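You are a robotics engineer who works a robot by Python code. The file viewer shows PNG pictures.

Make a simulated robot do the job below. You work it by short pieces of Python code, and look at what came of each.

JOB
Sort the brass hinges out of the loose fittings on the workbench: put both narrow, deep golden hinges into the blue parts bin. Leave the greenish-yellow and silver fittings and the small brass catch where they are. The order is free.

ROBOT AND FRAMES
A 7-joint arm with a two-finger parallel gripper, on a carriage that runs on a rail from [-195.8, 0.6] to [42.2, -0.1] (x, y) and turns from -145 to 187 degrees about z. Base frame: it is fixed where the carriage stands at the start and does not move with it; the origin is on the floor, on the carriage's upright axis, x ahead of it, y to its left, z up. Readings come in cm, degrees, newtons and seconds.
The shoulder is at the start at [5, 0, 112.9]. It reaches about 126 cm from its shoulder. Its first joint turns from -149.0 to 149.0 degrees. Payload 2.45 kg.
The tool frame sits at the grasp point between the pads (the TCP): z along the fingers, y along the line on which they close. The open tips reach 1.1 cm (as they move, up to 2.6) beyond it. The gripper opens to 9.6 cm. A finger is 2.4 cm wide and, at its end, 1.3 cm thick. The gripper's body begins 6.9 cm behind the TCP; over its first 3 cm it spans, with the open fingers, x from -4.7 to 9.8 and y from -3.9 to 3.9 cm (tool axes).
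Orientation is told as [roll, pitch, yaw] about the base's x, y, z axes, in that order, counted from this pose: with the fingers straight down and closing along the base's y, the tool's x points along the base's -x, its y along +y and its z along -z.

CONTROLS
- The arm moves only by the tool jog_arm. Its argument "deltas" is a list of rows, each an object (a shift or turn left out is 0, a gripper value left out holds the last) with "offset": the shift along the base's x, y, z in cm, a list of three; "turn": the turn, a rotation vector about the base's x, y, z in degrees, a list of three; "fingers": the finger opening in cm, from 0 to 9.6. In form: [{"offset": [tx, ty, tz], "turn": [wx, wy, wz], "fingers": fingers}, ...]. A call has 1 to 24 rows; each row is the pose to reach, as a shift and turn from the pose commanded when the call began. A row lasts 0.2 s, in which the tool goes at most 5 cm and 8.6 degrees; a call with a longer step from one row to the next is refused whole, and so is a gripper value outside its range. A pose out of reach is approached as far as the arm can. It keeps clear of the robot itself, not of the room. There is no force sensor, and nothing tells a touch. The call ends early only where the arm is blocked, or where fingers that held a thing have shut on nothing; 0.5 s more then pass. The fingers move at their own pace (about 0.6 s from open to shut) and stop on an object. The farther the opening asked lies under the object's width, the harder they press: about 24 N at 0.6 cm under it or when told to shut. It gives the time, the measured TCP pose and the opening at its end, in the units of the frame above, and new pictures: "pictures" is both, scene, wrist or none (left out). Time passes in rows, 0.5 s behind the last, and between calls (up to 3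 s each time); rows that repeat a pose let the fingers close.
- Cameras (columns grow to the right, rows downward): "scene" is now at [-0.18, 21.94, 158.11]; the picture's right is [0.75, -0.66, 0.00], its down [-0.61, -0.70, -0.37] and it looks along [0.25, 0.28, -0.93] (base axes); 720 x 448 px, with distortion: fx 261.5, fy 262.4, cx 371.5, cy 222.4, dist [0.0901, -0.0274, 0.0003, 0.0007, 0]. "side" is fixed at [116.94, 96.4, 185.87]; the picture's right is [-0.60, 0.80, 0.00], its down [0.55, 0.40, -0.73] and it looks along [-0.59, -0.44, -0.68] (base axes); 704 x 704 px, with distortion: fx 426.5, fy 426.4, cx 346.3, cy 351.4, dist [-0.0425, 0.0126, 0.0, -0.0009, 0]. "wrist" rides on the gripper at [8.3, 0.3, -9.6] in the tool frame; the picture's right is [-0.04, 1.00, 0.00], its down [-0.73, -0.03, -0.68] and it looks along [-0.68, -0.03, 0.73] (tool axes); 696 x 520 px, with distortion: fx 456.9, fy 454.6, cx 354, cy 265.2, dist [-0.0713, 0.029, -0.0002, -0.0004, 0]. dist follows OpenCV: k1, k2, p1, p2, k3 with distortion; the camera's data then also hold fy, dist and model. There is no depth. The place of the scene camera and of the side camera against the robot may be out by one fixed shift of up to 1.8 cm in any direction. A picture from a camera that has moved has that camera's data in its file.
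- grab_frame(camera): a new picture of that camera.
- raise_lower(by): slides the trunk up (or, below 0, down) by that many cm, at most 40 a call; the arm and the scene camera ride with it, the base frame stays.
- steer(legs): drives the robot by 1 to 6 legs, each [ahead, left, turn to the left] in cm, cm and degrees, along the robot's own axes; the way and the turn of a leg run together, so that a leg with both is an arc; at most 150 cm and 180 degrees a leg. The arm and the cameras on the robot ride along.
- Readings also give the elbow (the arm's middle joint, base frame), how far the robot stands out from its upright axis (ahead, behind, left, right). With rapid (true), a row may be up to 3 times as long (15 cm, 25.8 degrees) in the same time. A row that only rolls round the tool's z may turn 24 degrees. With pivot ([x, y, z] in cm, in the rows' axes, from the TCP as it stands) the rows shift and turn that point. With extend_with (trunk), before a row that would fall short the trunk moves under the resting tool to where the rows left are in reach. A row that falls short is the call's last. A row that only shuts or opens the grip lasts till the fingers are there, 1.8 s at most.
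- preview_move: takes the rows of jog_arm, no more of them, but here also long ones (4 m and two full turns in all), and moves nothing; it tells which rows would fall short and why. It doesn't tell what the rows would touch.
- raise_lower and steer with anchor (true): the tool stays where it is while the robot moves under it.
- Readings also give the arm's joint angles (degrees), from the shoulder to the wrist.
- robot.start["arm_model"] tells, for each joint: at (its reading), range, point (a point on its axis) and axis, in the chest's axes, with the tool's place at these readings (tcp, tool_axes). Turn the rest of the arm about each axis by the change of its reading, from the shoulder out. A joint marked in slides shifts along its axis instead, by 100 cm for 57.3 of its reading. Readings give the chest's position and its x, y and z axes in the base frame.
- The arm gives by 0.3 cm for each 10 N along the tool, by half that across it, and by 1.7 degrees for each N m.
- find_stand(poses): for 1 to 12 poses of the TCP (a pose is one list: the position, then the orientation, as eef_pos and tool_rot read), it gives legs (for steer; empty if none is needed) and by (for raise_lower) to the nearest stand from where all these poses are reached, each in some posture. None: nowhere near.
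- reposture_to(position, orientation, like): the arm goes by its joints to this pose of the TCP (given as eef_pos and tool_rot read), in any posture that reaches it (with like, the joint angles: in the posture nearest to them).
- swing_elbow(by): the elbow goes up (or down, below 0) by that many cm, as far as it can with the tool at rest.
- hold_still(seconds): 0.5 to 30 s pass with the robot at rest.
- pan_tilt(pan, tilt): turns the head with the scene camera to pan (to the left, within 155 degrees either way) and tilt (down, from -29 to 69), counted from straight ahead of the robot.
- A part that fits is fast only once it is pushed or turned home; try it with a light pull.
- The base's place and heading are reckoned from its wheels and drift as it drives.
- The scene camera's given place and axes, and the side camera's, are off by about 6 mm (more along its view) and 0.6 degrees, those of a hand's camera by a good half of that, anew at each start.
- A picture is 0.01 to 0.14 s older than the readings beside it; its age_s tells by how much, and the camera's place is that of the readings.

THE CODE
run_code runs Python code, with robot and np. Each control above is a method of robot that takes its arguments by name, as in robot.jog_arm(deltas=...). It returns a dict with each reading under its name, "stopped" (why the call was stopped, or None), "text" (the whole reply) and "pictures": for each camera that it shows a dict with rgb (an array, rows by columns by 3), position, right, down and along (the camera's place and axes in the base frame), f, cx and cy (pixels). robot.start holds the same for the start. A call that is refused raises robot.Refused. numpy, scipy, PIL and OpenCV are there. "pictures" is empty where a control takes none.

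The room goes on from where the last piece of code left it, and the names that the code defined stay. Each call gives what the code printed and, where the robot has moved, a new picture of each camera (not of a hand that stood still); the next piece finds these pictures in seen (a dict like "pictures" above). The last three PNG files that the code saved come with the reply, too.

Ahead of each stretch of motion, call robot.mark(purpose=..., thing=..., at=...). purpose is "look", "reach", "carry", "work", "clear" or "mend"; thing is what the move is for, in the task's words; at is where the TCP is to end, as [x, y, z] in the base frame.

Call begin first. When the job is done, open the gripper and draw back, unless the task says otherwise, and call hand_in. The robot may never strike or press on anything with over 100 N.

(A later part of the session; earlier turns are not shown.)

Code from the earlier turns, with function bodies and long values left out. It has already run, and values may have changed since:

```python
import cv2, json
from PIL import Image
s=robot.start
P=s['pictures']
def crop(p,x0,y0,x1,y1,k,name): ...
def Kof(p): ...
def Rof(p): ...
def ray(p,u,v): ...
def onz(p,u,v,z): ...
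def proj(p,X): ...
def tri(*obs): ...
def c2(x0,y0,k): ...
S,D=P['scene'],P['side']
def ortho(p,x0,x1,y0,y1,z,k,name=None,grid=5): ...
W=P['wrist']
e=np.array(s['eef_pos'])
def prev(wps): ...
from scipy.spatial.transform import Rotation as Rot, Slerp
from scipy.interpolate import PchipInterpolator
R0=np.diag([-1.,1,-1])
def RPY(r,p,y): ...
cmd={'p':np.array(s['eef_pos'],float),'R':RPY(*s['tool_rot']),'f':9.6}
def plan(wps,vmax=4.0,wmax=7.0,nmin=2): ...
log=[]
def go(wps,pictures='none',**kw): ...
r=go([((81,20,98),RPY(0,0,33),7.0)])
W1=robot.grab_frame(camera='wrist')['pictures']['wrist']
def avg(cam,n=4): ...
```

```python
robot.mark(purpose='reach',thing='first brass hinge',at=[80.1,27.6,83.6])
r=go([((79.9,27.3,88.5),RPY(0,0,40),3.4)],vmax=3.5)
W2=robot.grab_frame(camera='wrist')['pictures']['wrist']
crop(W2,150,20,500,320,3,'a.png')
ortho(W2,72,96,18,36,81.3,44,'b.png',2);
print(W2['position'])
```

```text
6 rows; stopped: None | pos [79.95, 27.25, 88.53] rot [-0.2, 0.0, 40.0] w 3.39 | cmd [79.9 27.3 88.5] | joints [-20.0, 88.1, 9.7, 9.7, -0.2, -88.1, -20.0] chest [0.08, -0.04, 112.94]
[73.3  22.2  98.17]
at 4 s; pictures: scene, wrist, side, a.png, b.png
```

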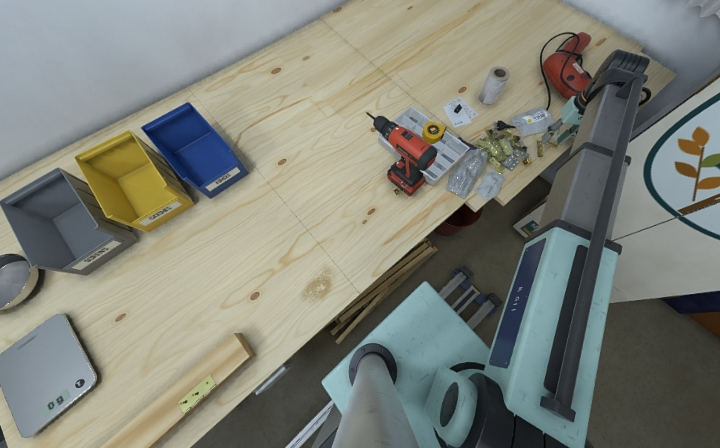

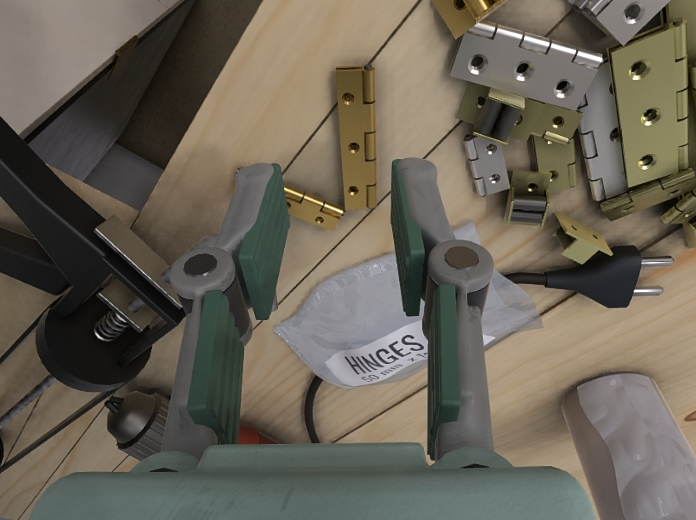

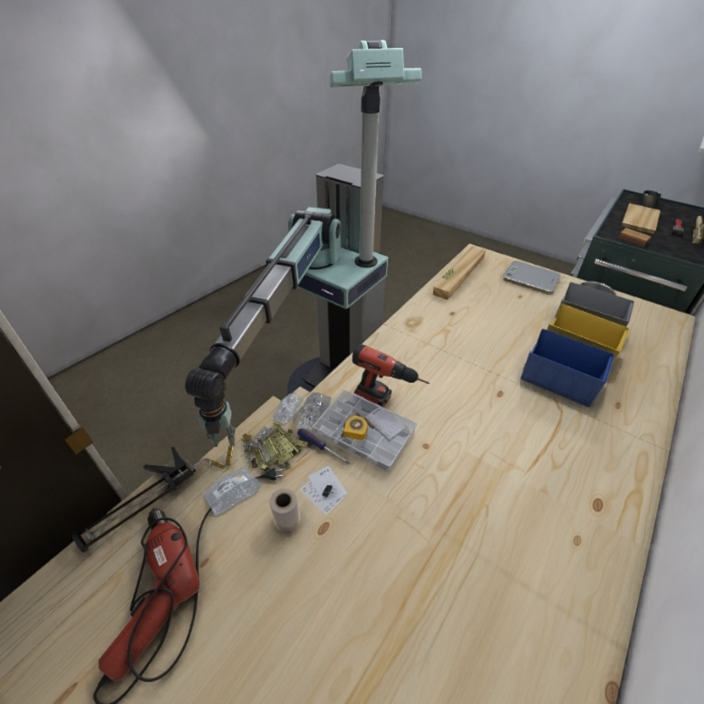

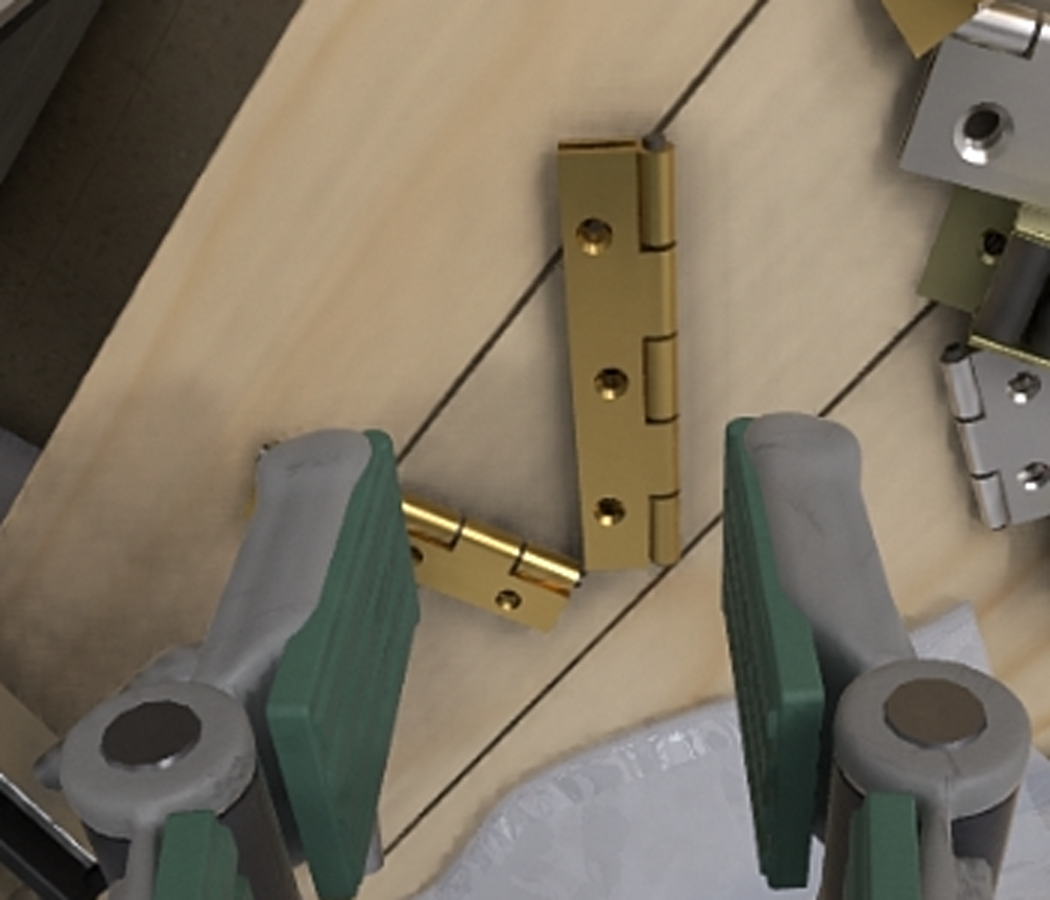

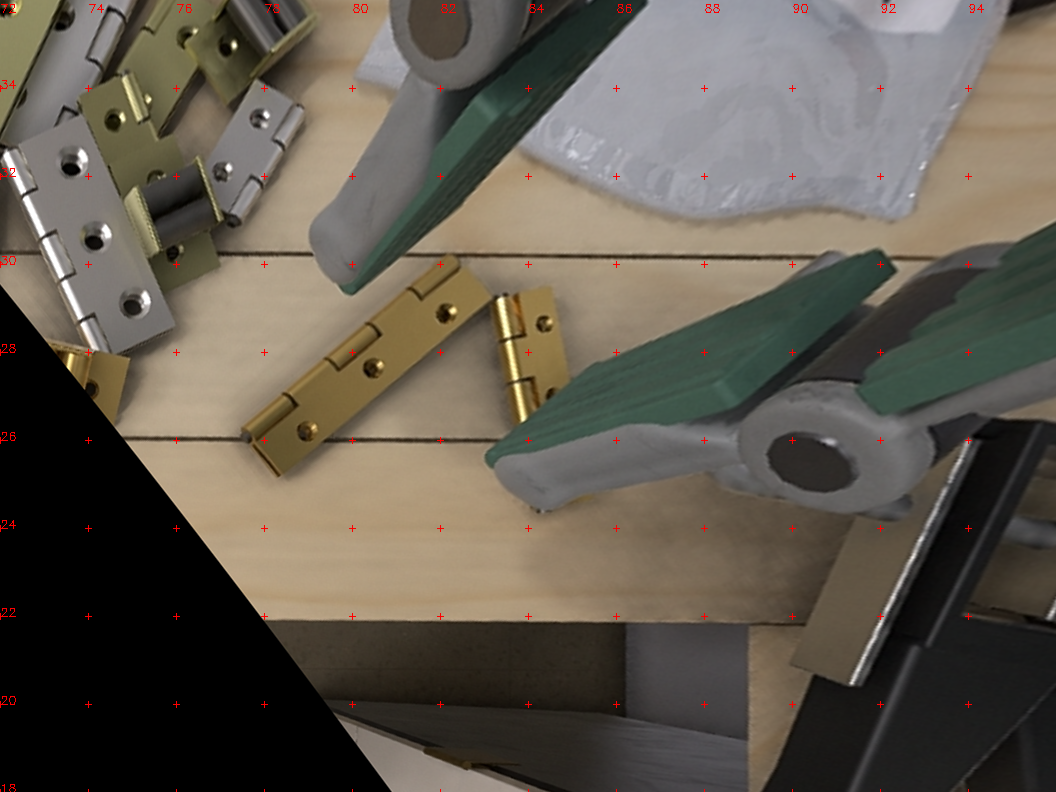

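```python
o1=ortho(W1,68,104,18,52,81.3,30,None,0);o2=ortho(W2,68,104,18,52,81.3,30,None,0)
g1=cv2.cvtColor(o1,cv2.COLOR_RGB2GRAY);g2=cv2.cvtColor(o2,cv2.COLOR_RGB2GRAY)
def fmask(polys):
    m=np.full((520,696),255,np.uint8); m[440:]=0; m[:4]=0;m[:,:4]=0;m[:,-4:]=0
    for q in polys: cv2.fillPoly(m,[np.array(q)],0)
    return m
m1=fmask([[(170,170),(240,170),(240,250),(200,350),(215,460),(120,460),(78,290)],[(440,160),(505,160),(590,275),(530,460),(450,460),(465,330),(440,240)]])
m2=fmask([[(230,158),(295,158),(290,250),(275,325),(245,325),(245,460),(155,460),(165,260)],[(385,152),(440,152),(500,260),(500,460),(420,460),(420,320),(395,320)]])
def om(p,m):
    q=dict(p);q['rgb']=np.dstack([m]*3);return ortho(q,68,104,18,52,81.3,30,None,0)[...,0]>250
M=cv2.erode((om(W1,m1)&om(W2,m2)).astype(np.uint8),np.ones((21,21)))
pts=cv2.goodFeaturesToTrack(g1,400,0.01,10,mask=M,blockSize=7)
q,st,er=cv2.calcOpticalFlowPyrLK(g1,g2,pts,None,winSize=(21,21),maxLevel=2)
b,st2,_=cv2.calcOpticalFlowPyrLK(g2,g1,q,None,winSize=(21,21),maxLevel=2)
ok=(st[:,0]==1)&(st2[:,0]==1)&(np.linalg.norm(b-pts,axis=2)[:,0]<.4)
toX=lambda a:np.c_[68+a[:,0]/30,52-a[:,1]/30,np.full(len(a),81.3)]
u1=proj(W1,toX(pts[ok,0]));u2=proj(W2,toX(q[ok,0]))
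print(ok.sum())
vis=o1.copy()
for a,c in zip(pts[ok,0],q[ok,0]): cv2.line(vis,tuple(a.astype(int)),tuple(c.astype(int)),(255,0,0),1);cv2.circle(vis,tuple(a.astype(int)),2,(0,255,0),-1)
Image.fromarray(vis).save('a.png')
def tile(items,k,name):
    ims=[cv2.resize(p['rgb'][y:y+h,x:x+w],None,fx=k,fy=k,interpolation=cv2.INTER_CUBIC) for p,x,y,w,h in items]
    Image.fromarray(np.hstack(ims)).save(name)
tile([(W2,160,150,140,180),(W2,370,150,140,180)],5,'b.png')
tile([(W,0,175,200,200),(W,480,175,200,200)],4,'c.png')
```

```text
134
at 4 s; pictures: a.png, b.png, c.png
```

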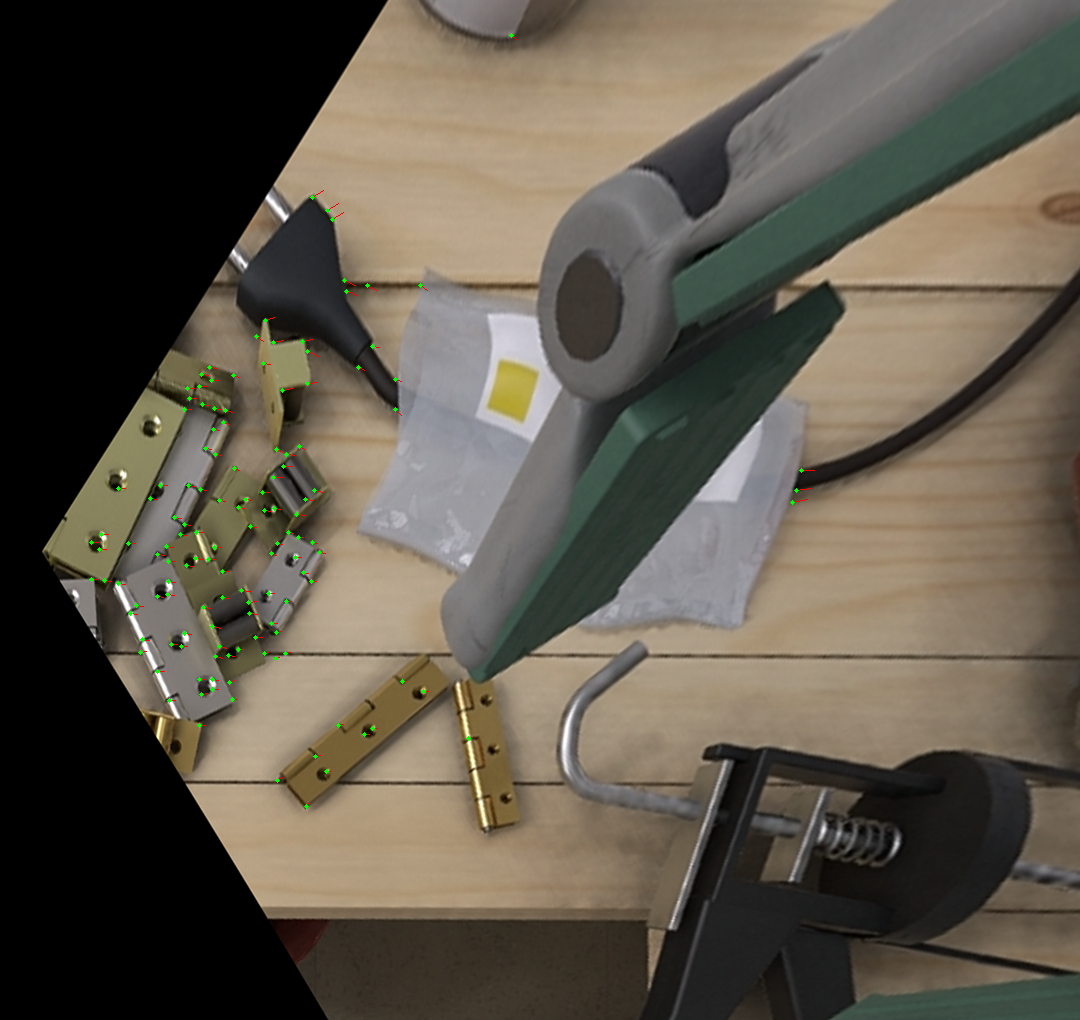

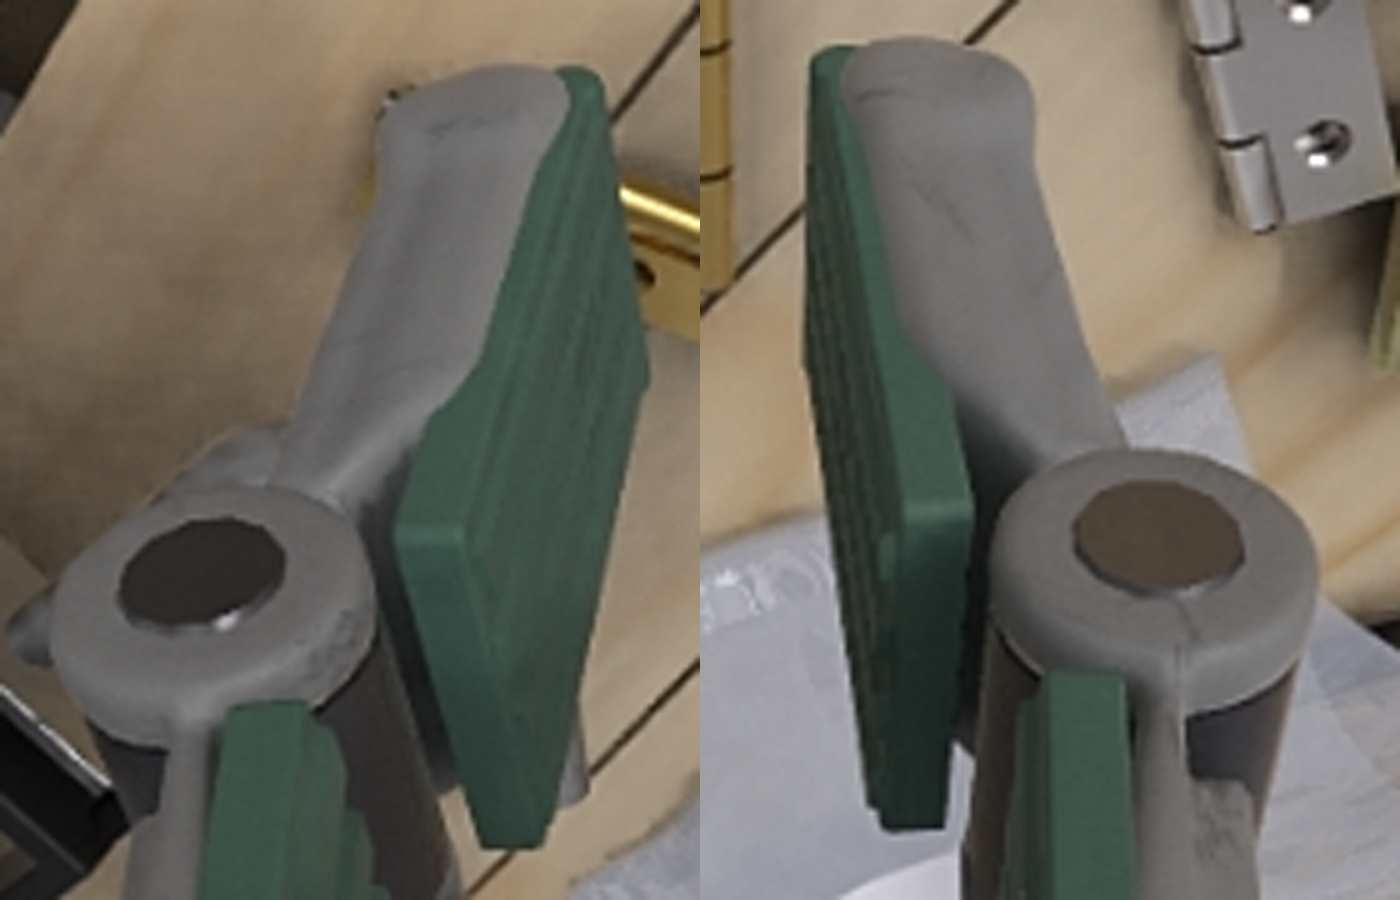

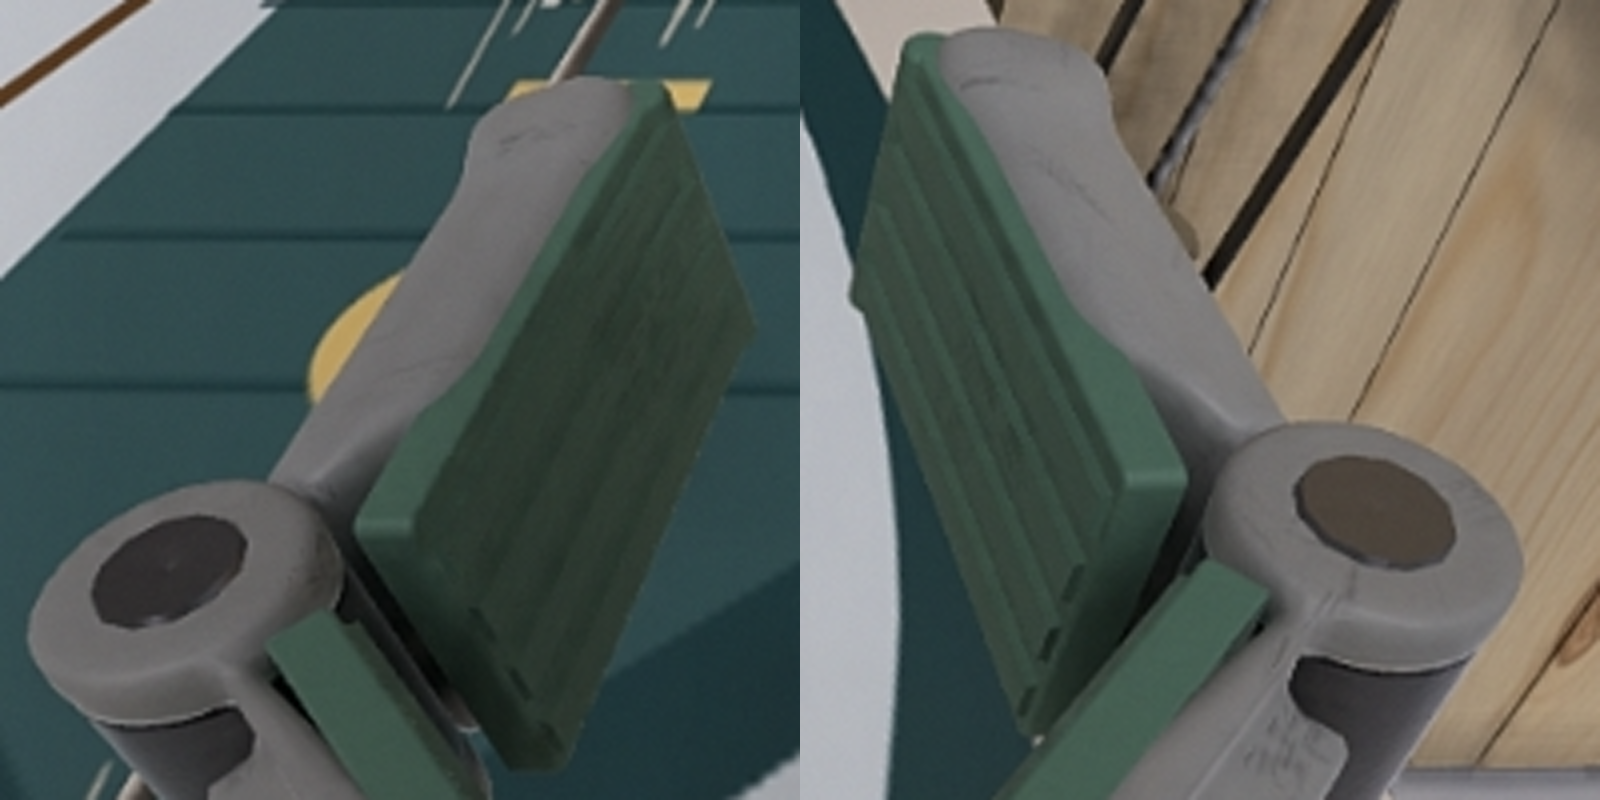

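```python
from scipy.optimize import least_squares
def toolcam(p,r):
    Rt=RPY(*r['tool_rot']).as_matrix()@R0; q=dict(p)
    q['position']=Rt.T@(p['position']-np.array(r['eef_pos']))
    for k in('right','down','along'): q[k]=Rt.T@p[k]
    return q
T=toolcam(W2,log[1]); print(T['position'],T['right'],T['down'],T['along'])
def pair(a,b,w):
    o,d1=ray(T,*a);_,d2=ray(T,*b)
    t=np.linalg.lstsq(np.c_[-d1,d2],np.array([0,w,0.]),rcond=None)[0]
    return o+t[0]*d1,o+t[1]*d2
l=c2(0,175,4); rr=c2(280,175,4)
print('open: near tip',*pair(l(668,88),rr(903,40),9.59))
print('open: far tip',*pair(l(757,330),rr(850,297),9.59))
print('open: near top',*pair(l(413,525),rr(1122,478),9.59))
print('open: far top',*pair(l(565,770),rr(1022,735),9.59))
l2=c2(160,150,5); r2=c2(230,150,5)
print('3.4: near tip',*pair(l2(600,72),r2(811,52),3.39))
print('3.4: far tip',*pair(l2(650,375),r2(804,365),3.39))
print('3.4: near top',*pair(l2(466,535),r2(901,510),3.39))
print('3.4: far top',*pair(l2(545,848),r2(880,828),3.39))
for w in (2.2,2.4,2.6,2.8):
    print(w,'caps',*pair(l(170,570),rr(1375,511),9.59+w),*pair((117,283),(547,271.5),7.01+w),*pair(l2(202,572),r2(1158,535),3.39+w))
a1=c2(360,40,5);a2=c2(150,20,3)
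man={'A h1':((551,190),(593,236)),'A h2':((562,358),(611,383)),'A h3':((553,515),(608,511)),'A c1':((509,100),(559,153)),'A c2':((522,588),(586,570)),'A k1':((603,203),(641,249)),'A k2':((603,303),(645,339)),'A k3':((602,403),(648,423)),'A k4':((602,492),(651,497)),'B h3':((429,637),(508,600)),'B pin':((155,486),(267,452))}
for n,(a,b) in man.items(): print(n,*tri((W1,*a1(*a)),(W2,*a2(*b))))
```

```text
[ 8.34  0.37 -9.64] [-0.04  1.   -0.  ] [-0.73 -0.03 -0.68] [-0.68 -0.03  0.74]
open: near tip [ 1.27 -5.27  1.17] [1.27 4.32 1.18]
open: far tip [-1.04 -5.27  1.15] [-1.07  4.32  1.13]
open: near top [ 1.46 -5.25 -3.23] [ 1.45  4.34 -3.24]
open: far top [-0.79 -5.24 -3.23] [-0.79  4.35 -3.23]
3.4: near tip [ 1.37 -2.16  2.56] [1.37 1.23 2.56]
3.4: far tip [-0.97 -2.17  2.59] [-1.01  1.22  2.56]
3.4: near top [ 1.88 -2.08 -2.26] [ 1.89  1.31 -2.26]
3.4: far top [-0.22 -2.09 -2.25] [-0.21  1.3  -2.24]
2.2 caps [ 1.6  -6.34 -3.63] [ 1.59  5.45 -3.64] [ 1.66 -5.04 -2.74] [ 1.65  4.17 -2.75] [ 1.87 -3.21 -2.44] [ 1.86  2.38 -2.45]
2.4 caps [ 1.48 -6.46 -3.53] [ 1.47  5.53 -3.54] [ 1.52 -5.16 -2.59] [ 1.5   4.25 -2.61] [ 1.64 -3.34 -2.18] [ 1.63  2.45 -2.19]
2.6 caps [ 1.37 -6.57 -3.43] [ 1.36  5.62 -3.44] [ 1.37 -5.28 -2.44] [ 1.36  4.33 -2.46] [ 1.41 -3.46 -1.92] [ 1.4   2.53 -1.93]
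2.8 caps [ 1.25 -6.68 -3.32] [ 1.24  5.71 -3.33] [ 1.23 -5.39 -2.29] [ 1.21  4.42 -2.31] [ 1.18 -3.59 -1.67] [ 1.17  2.6  -1.67]
A h1 [78.7  26.   81.95] [0.07, 0.07]
A h2 [80.16 27.38 81.96] [0.05, 0.05]
A h3 [81.76 28.58 82.  ] [0.02, 0.02]
A c1 [78.29 25.17 81.4 ] [0.1, 0.1]
A c2 [82.78 28.95 81.94] [0.03, 0.03]
A k1 [78.49 26.57 81.97] [0.05, 0.05]
A k2 [79.38 27.33 82.01] [0.05, 0.05]
A k3 [80.33 28.14 81.98] [0.03, 0.03]
A k4 [81.22 28.9  81.99] [0.03, 0.03]
B h3 [83.99 28.41 81.86] [0.02, 0.02]
B pin [84.29 24.42 81.26] [0.04, 0.04]
at 4 s; pictures: none, as the robot has not moved
```

```python
from scipy.ndimage import gaussian_filter, map_coordinates
DC=np.array([-0.12,0.47,-0.03])
def fix(p,r):
    q=dict(p); q['position']=p['position']+RPY(*r['tool_rot']).as_matrix()@R0@DC; return q
V1,V2=fix(W1,log[0]),fix(W2,log[1])
def woodmask(p,m):
    h=cv2.cvtColor(cv2.GaussianBlur(p['rgb'],(0,0),1.2),cv2.COLOR_RGB2HSV).astype(int)
    k=((h[...,0]>=11)&(h[...,0]<=21)&(h[...,1]>32)&(h[...,1]<112)&(h[...,2]>95)&(m>0)).astype(np.uint8)
    k=cv2.morphologyEx(k,cv2.MORPH_CLOSE,np.ones((3,3)));k=cv2.morphologyEx(k,cv2.MORPH_OPEN,np.ones((11,11)))
    return cv2.erode(k,np.ones((9,9)))
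k1,k2=woodmask(W1,m1),woodmask(W2,m2)
Image.fromarray(np.vstack([W1['rgb']*k1[...,None],W2['rgb']*k2[...,None]])).save('a.png')
def pert(p,w,t):
    q=dict(p);Rm=Rot.from_rotvec(w,degrees=True).as_matrix()
    for k in('right','down','along'): q[k]=Rm@p[k]
    q['position']=p['position']+t;return q
def fproj(p,X):
    Xc=(X-p['position'])@Rof(p).T;x=Xc[...,0]/Xc[...,2];y=Xc[...,1]/Xc[...,2];r2=x*x+y*y;a,b,p1,p2,_=p['dist'];g=1+a*r2+b*r2*r2
    return np.stack([p['f']*(x*g+2*p1*x*y+p2*(r2+2*x*x))+p['cx'],p['fy']*(y*g+p1*(r2+2*y*y)+2*p2*x*y)+p['cy']],-1)
kk=12
GX,GY=np.meshgrid(np.arange(70,125,1/kk),np.arange(70,18,-1/kk))
def warp(p,k,z,tilt=(0,0)):
    uv=fproj(p,np.stack([GX,GY,z+tilt[0]*(GX-80)+tilt[1]*(GY-28)],-1))
    g=np.log(p['rgb'][...,1:].mean(2)+5.)
    return map_coordinates(g,[uv[...,1],uv[...,0]],order=1),map_coordinates(k.astype(float),[uv[...,1],uv[...,0]],order=1)>.99
MM=warp(V1,k1,81.4)[1]&warp(V2,k2,81.4)[1]; Mf=MM.astype(float)
n1=gaussian_filter(Mf,1.2)+1e-6;n2=gaussian_filter(Mf,6)+1e-6
bp=lambda a:gaussian_filter(a*Mf,1.2)/n1-gaussian_filter(a*Mf,6)/n2
r1=np.array([ray(V1,*u)[1] for u in u1]); r2_=np.array([ray(V2,*u)[1] for u in u2])
def res(x,full=False):
    A=pert(V1,x[1:4],x[4:7]);
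    d=bp(warp(A,k1,x[0],x[7:9])[0]-warp(V2,k2,x[0],x[7:9])[0])
    ra=Rot.from_rotvec(x[1:4],degrees=True).apply(r1); b=A['position']-V2['position']
    n=np.cross(b,r2_);n/=np.linalg.norm(n,axis=1)[:,None];ep=(n*ra).sum(1)*456
    if full: return d,ep
    return np.r_[d[MM][::6]/0.008,ep/0.6,x[1:4]/.15,x[4:7]/.06,x[7:9]/.007]
for z0 in (81.2,81.7):
    o=least_squares(lambda y:res(y*np.r_[.1,[.1]*3,[.05]*3,.005,.005]+np.r_[z0,np.zeros(8)]-10*np.r_[.1,[.1]*3,[.05]*3,.005,.005]),np.full(9,10.),diff_step=3e-3,loss='soft_l1',f_scale=2,max_nfev=25)
    x=(o.x-10)*np.r_[.1,[.1]*3,[.05]*3,.005,.005]+np.r_[z0,np.zeros(8)]
    d,ep=res(x,True);print(np.array2string(x,precision=3),o.cost,d[MM].std(),np.median(abs(ep)),np.sqrt(np.linalg.inv(o.jac.T@o.jac)[0,0])*.1)
V1b=pert(V1,x[1:4],x[4:7]);print(np.linalg.norm(V1b['position']-V2['position']),np.linalg.norm(V1['position']-V2['position']))
for n,(a,b) in man.items(): print(n,*tri((V1b,*a1(*a)),(V2,*a2(*b))))
Image.fromarray(np.clip(128+1500*np.hstack([bp(warp(V2,k2,x[0])[0])*Mf,d*Mf]),0,255).astype(np.uint8)).save('b.png')
```

```text
[81.231  0.095 -0.02  -0.185  0.126  0.191 -0.431 -0.01   0.002] 3671.0850959956333 0.014972932097265253 0.26739119437352055 0.0035393403018825023
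[81.595  0.223  0.046 -0.118  0.177  0.293 -0.7   -0.003 -0.004] 4155.556653650992 0.01596402279276478 0.3493526896430521 0.003770171457917692
10.71837073451302 11.450153289991176
A h1 [78.51 26.46 82.11] [0.01, 0.01]
A h2 [79.98 27.86 82.02] [0.0, 0.0]
A h3 [81.56 29.03 82.06] [0.01, 0.01]
A c1 [78.07 25.62 81.69] [0.01, 0.01]
A c2 [82.54 29.38 82.05] [0.01, 0.01]
A k1 [78.32 27.05 82.05] [0.03, 0.03]
A k2 [79.22 27.83 82.01] [0.01, 0.01]
A k3 [80.17 28.64 81.96] [0.01, 0.01]
A k4 [81.05 29.39 81.97] [0.01, 0.01]
B h3 [83.66 28.8  82.09] [0.0, 0.0]
B pin [83.82 24.83 81.75] [0.01, 0.01]
at 4 s; pictures: a.png, b.png
```

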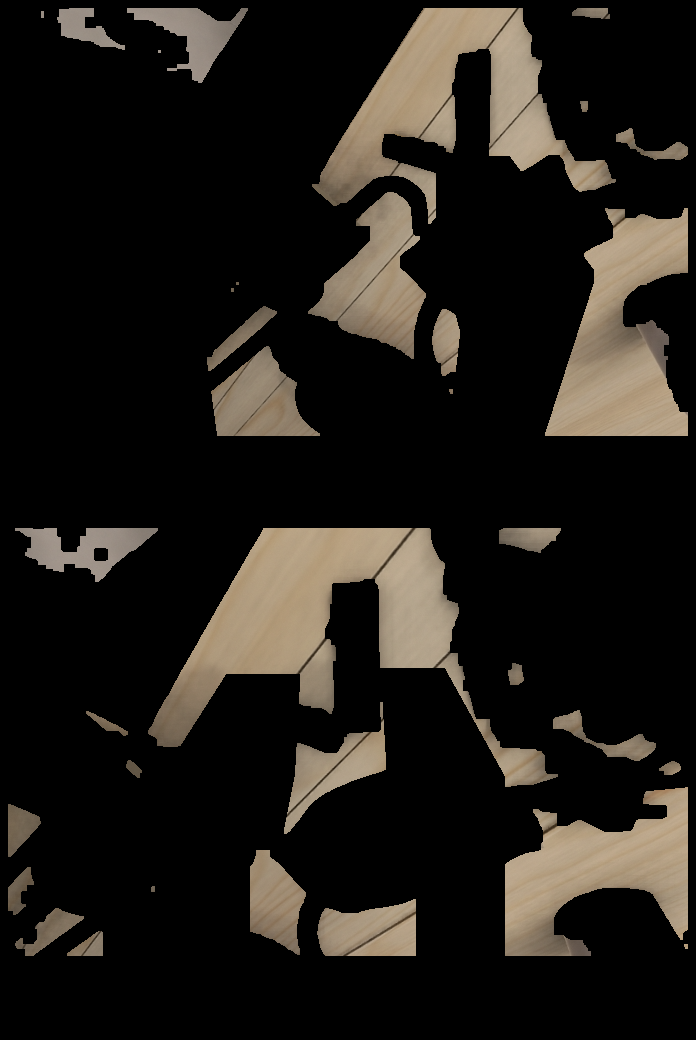

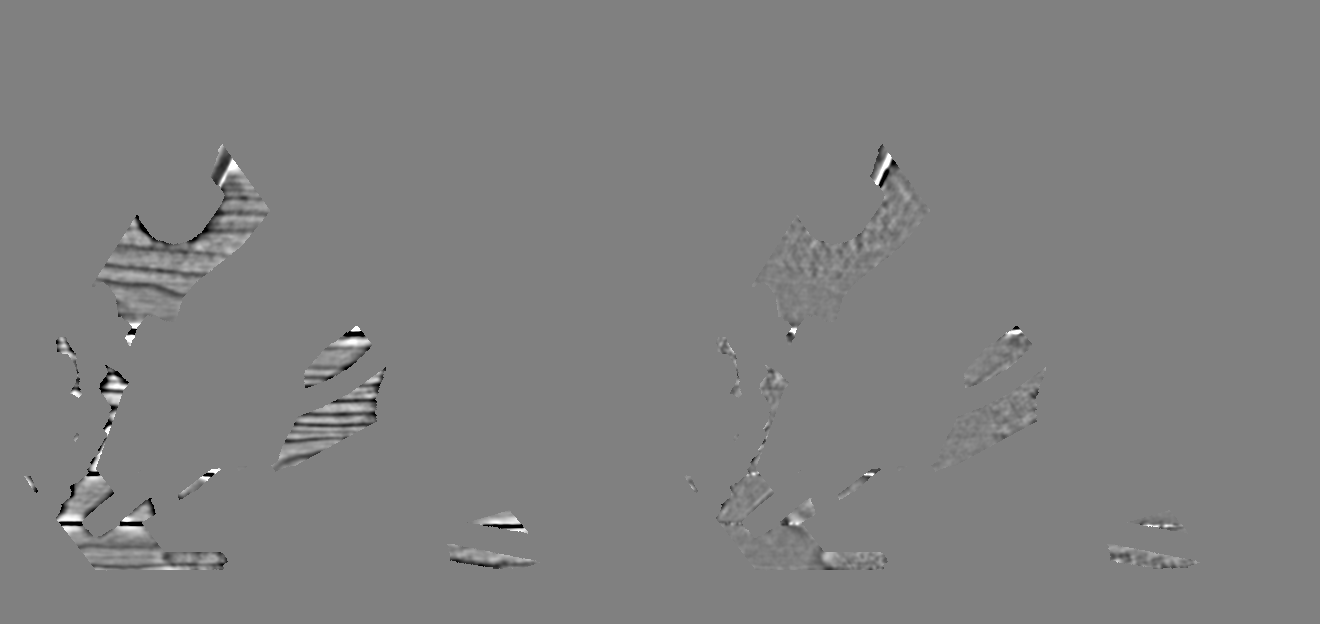

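```python
MM=warp(V1,k1,80.6)[1]&warp(V2,k2,80.6)[1]&(GY<54)&(GY>22.6)&(GX>75.5); Mf=MM.astype(float)
n1=gaussian_filter(Mf,1.2)+1e-6;n2=gaussian_filter(Mf,6)+1e-6
b0=V1['position']-V2['position'];L0=np.linalg.norm(b0)
def camA(x):
    b=b0+np.r_[x[4:6],0];b*=L0/np.linalg.norm(b);return pert(V1,x[1:4],b-b0)
def res(x,full=False):
    A=camA(x)
    d=bp(warp(A,k1,x[0],x[6:8])[0]-warp(V2,k2,x[0],x[6:8])[0])
    ra=Rot.from_rotvec(x[1:4],degrees=True).apply(r1); b=A['position']-V2['position']
    n=np.cross(b,r2_);n/=np.linalg.norm(n,axis=1)[:,None];ep=(n*ra).sum(1)*456
    if full: return d,ep
    rob=lambda r:np.sign(r)*np.sqrt(4*np.log1p(r*r/4))
    return np.r_[rob(d[MM][::3]/0.006)*.4,rob(ep/0.4),x[1:4]/.15,x[4:6]/.1,x[6:8]/.006]
scl=np.r_[.1,[.1]*3,[.05]*2,.005,.005]
for z0 in (80.3,80.7,81.2):
    x0=np.r_[z0,np.zeros(7)]
    o=least_squares(lambda y:res((y-100)*scl+x0),np.full(8,100.),jac='3-point',diff_step=1e-3,max_nfev=30)
    x=(o.x-100)*scl+x0
    d,ep=res(x,True);print(np.array2string(x,precision=3),o.cost,d[MM].std(),np.median(abs(ep)),np.sqrt(np.linalg.inv(o.jac.T@o.jac)[0,0])*.1)
V1b=camA(x)
for n,(a,b) in man.items(): print(n,*tri((V1b,*a1(*a)),(V2,*a2(*b))))
S2,D2=avg('scene'),avg('side')
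crop(S2,520,95,600,165,13,'a.png');crop(D2,185,405,265,480,13,'b.png')
```

```text
[80.489  0.213  0.006 -0.15   0.157 -0.203 -0.007 -0.001] 973.0981774759459 0.011024609750740943 0.11497608929804576 0.00609360173691555
[80.541  0.143  0.181 -0.016  0.277 -0.157  0.     0.003] 1006.5751463275749 0.011734283893806137 0.1256894571936502 0.006802837614146003
[80.74  -0.159  0.406  0.133  0.392  0.057  0.007  0.011] 1170.8299826792133 0.01358798296513923 0.20915151504899288 0.007175838928089737
A h1 [78.8  26.66 81.24] [0.0, 0.0]
A h2 [80.33 28.13 81.18] [0.0, 0.0]
A h3 [81.99 29.36 81.23] [0.01, 0.01]
A c1 [78.35 25.78 80.78] [0.01, 0.01]
A c2 [83.02 29.72 81.24] [0.01, 0.01]
A k1 [78.6  27.28 81.18] [0.02, 0.02]
A k2 [79.54 28.09 81.18] [0.01, 0.01]
A k3 [80.53 28.94 81.14] [0.01, 0.01]
A k4 [81.44 29.73 81.16] [0.01, 0.01]
B h3 [84.21 29.12 81.25] [0.0, 0.0]
B pin [84.43 24.96 80.82] [0.01, 0.01]
at 4 s; pictures: a.png, b.png
```

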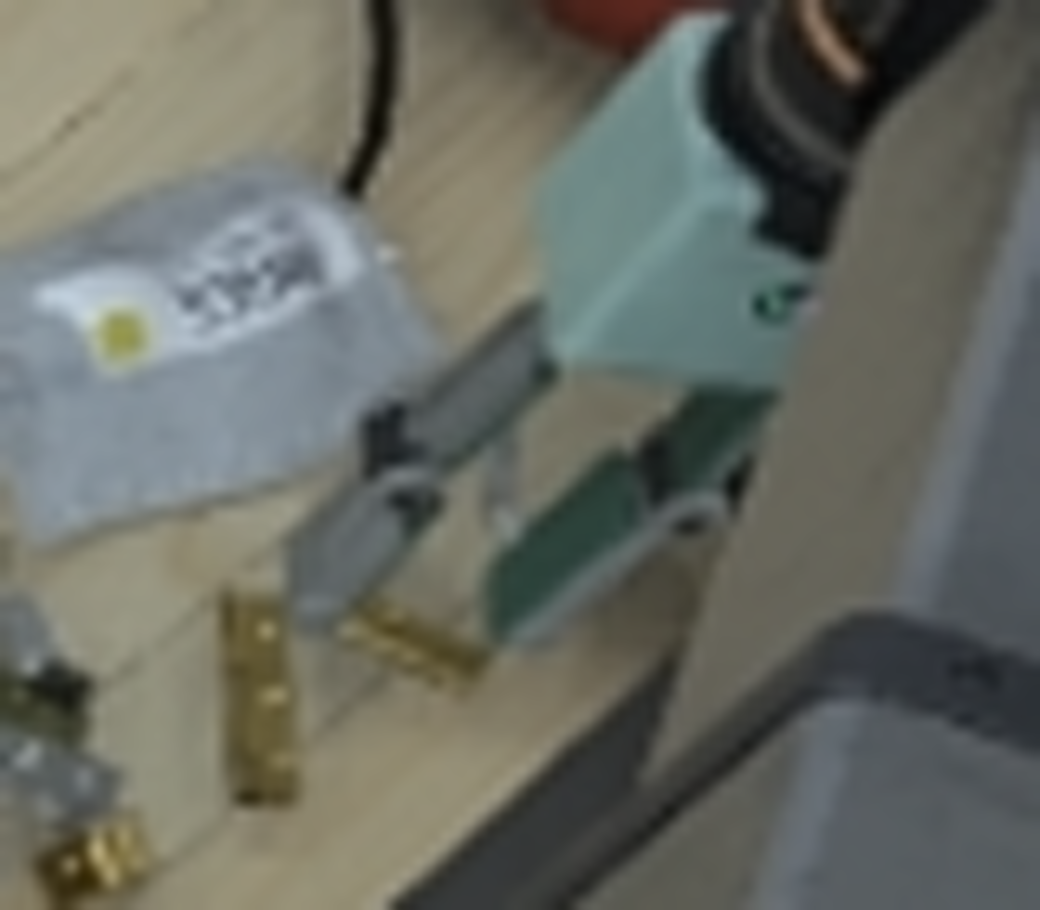

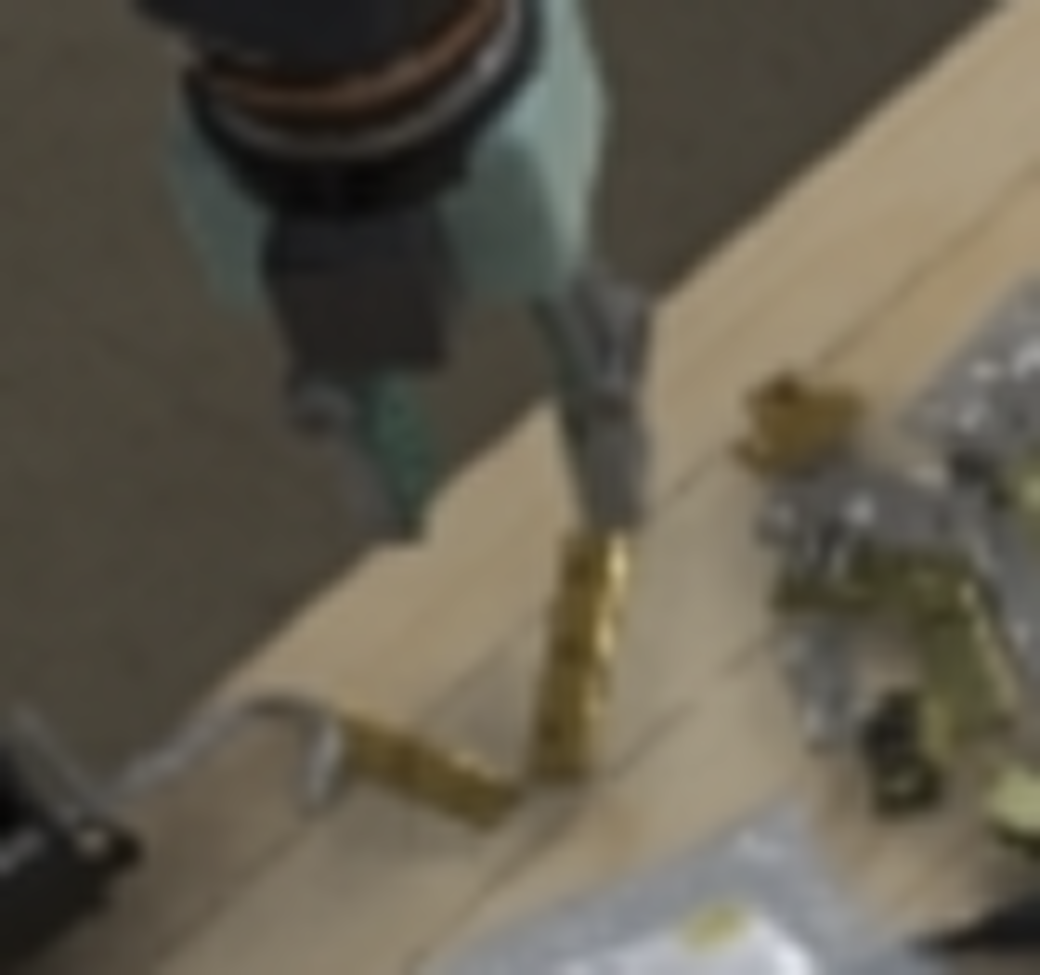

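```python
def toolpt(r,v): return np.array(r['eef_pos'])+RPY(*r['tool_rot']).as_matrix()@R0@np.array(v)
sc=c2(520,95,13);sd=c2(185,405,13)
print(tri((S2,*sc(483,575)),(D2,*sd(423,541))),toolpt(log[1],[-1.17,-1.7,2.55]))
print(tri((S2,*sc(493,640)),(D2,*sd(438,470))),toolpt(log[1],[1.17,-1.7,2.55]))
print('A far end',tri((S2,*sc(252,592)),(D2,*sd(556,775))))
print('B end',tri((S2,*sc(350,612)),(D2,*sd(505,810))))
def ov(p,x0,y0,x1,y1,k,pts,name):
    im=cv2.resize(p['rgb'][y0:y1,x0:x1],None,fx=k,fy=k,interpolation=cv2.INTER_CUBIC).copy()
    for u,v in proj(p,pts): cv2.circle(im,(int((u+.5-x0)*k),int((v+.5-y0)*k)),4,(255,0,0),-1)
    Image.fromarray(im).save(name)
x=np.array([80.489,0.213,0.006,-0.15,0.157,-0.203,-0.007,-0.001])
for it in range(12):
    d,ep=res(x,True);wd=1/np.sqrt(1+(d[MM][::3]/.012)**2);we=1/np.sqrt(1+(ep/.4)**2)
    def f(x):
        d,ep=res(x,True);return np.r_[d[MM][::3]/0.006*.4*wd,ep/.2*we,x[1:4]/.15,x[4:6]/.1,x[6:8]/.006]
    J=np.stack([(f(x+scl*e_*.2)-f(x-scl*e_*.2))/.4 for e_ in np.eye(8)],1);x=x-scl*np.linalg.lstsq(J,f(x),rcond=None)[0]
print(np.array2string(x,precision=3),np.sqrt(np.diag(np.linalg.inv(J.T@J)))*scl)
V1b=camA(x)
for n,(a,b) in man.items(): print(n,*tri((V1b,*a1(*a)),(V2,*a2(*b))))
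ortho(V2,74,92,20,34,80.8,60,'a.png',1);ortho(V1b,74,92,20,34,80.8,60,'b.png',1);
```

```text
(array([83.02, 26.24, 86.21]), [0.18, 0.18]) [81.94 26.69 85.99]
(array([81.58, 24.97, 86.14]), [0.24, 0.24]) [80.15 25.19 85.99]
A far end (array([83.76, 30.06, 81.58]), [0.09, 0.09])
B end (array([85.05, 28.64, 80.98]), [0.85, 0.85])
[80.495  0.181 -0.008 -0.155  0.146 -0.181 -0.007 -0.   ] [0.01 0.01 0.01 0.01 0.01 0.01 0.   0.  ]
A h1 [78.82 26.68 81.14] [0.01, 0.01]
A h2 [80.37 28.16 81.06] [0.01, 0.01]
A h3 [82.05 29.4  81.1 ] [0.0, 0.0]
A c1 [78.36 25.79 80.68] [0.03, 0.03]
A c2 [83.1  29.77 81.09] [0.02, 0.02]
A k1 [78.62 27.3  81.09] [0.01, 0.01]
A k2 [79.57 28.12 81.06] [0.0, 0.0]
A k3 [80.58 28.98 81.02] [0.0, 0.0]
A k4 [81.51 29.78 81.02] [0.0, 0.0]
B h3 [84.3  29.16 81.11] [0.01, 0.01]
B pin [84.48 24.96 80.71] [0.01, 0.01]
at 4 s; pictures: a.png, b.png
```

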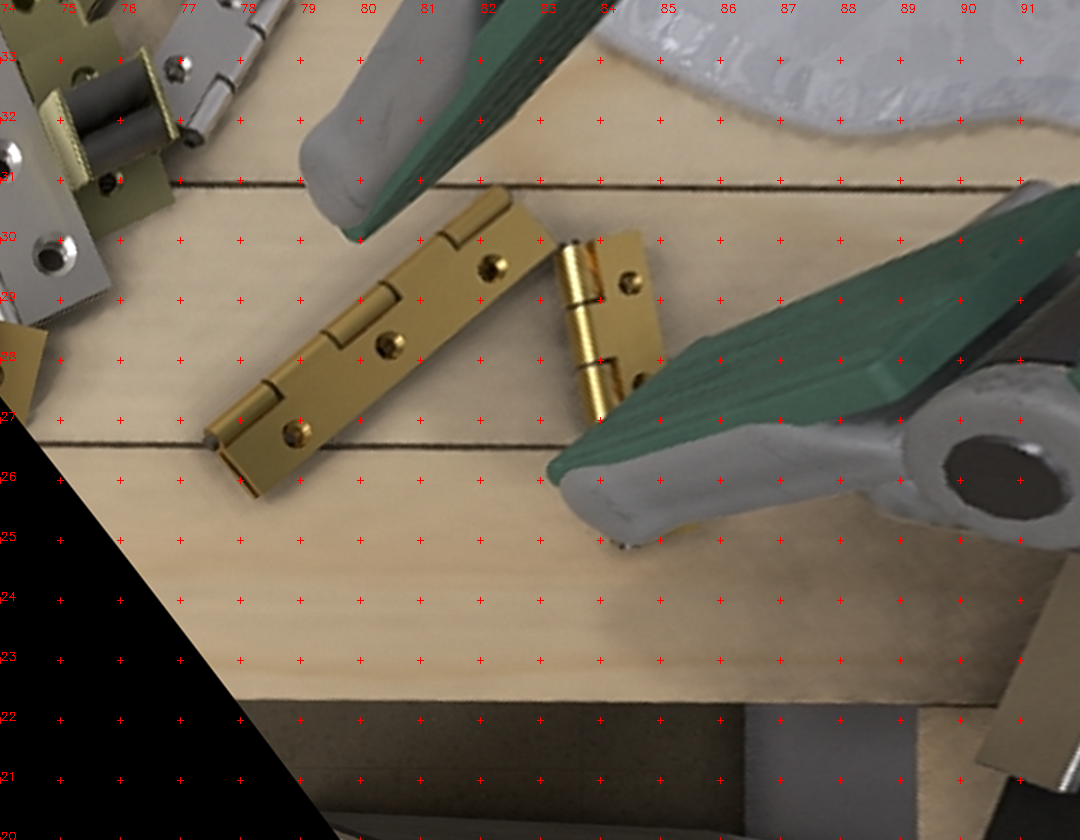

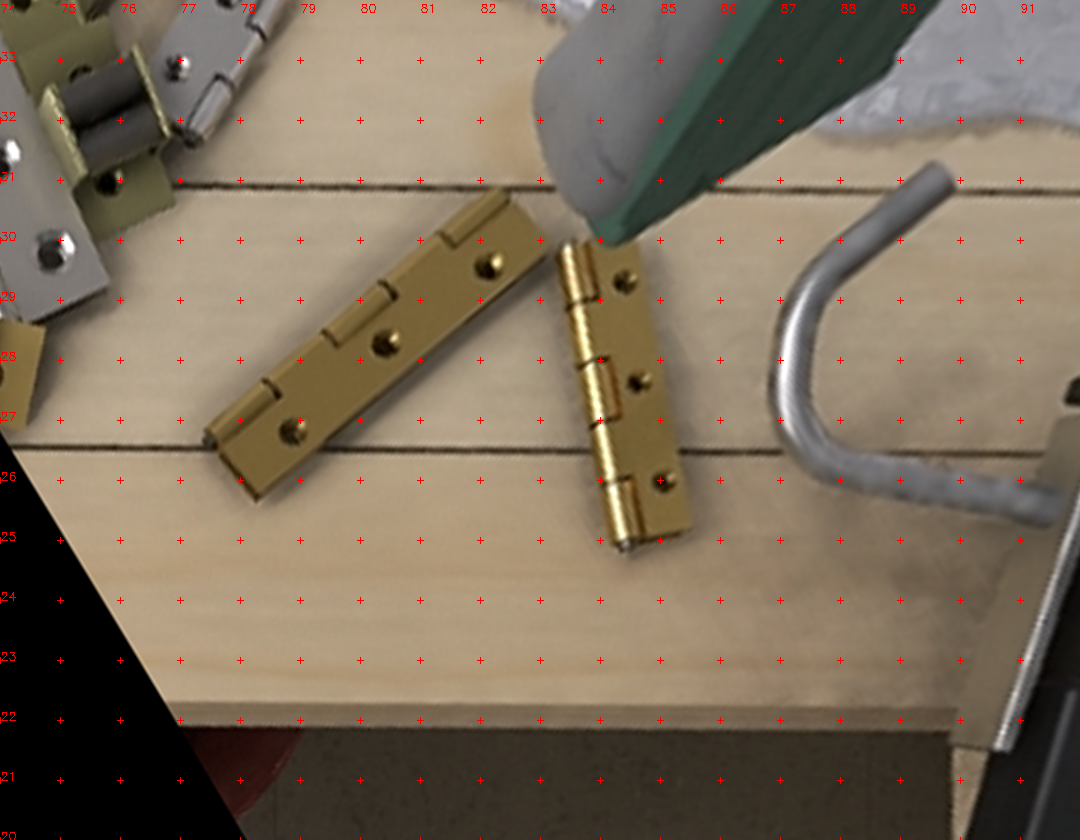

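```python
robot.mark(purpose='reach',thing='first brass hinge',at=[80.2,28.25,83.25])
r=go([((80.2,28.25,85.5),None,2.8),((80.2,28.25,83.25),None,2.8)],vmax=1.8)
W3=robot.grab_frame(camera='wrist')['pictures']['wrist'];V3=fix(W3,r)
crop(W3,150,60,500,360,3,'a.png')
```

```text
6 rows; stopped: None | pos [80.15, 28.15, 83.58] rot [0.1, -0.1, 39.9] w 2.79 | cmd [80.2  28.25 83.25] | joints [-20.5, 84.5, 9.9, 9.9, 0.0, -84.5, -19.5] chest [-0.11, 0.03, 112.94]
at 6 s; pictures: scene, wrist, side, a.png
```

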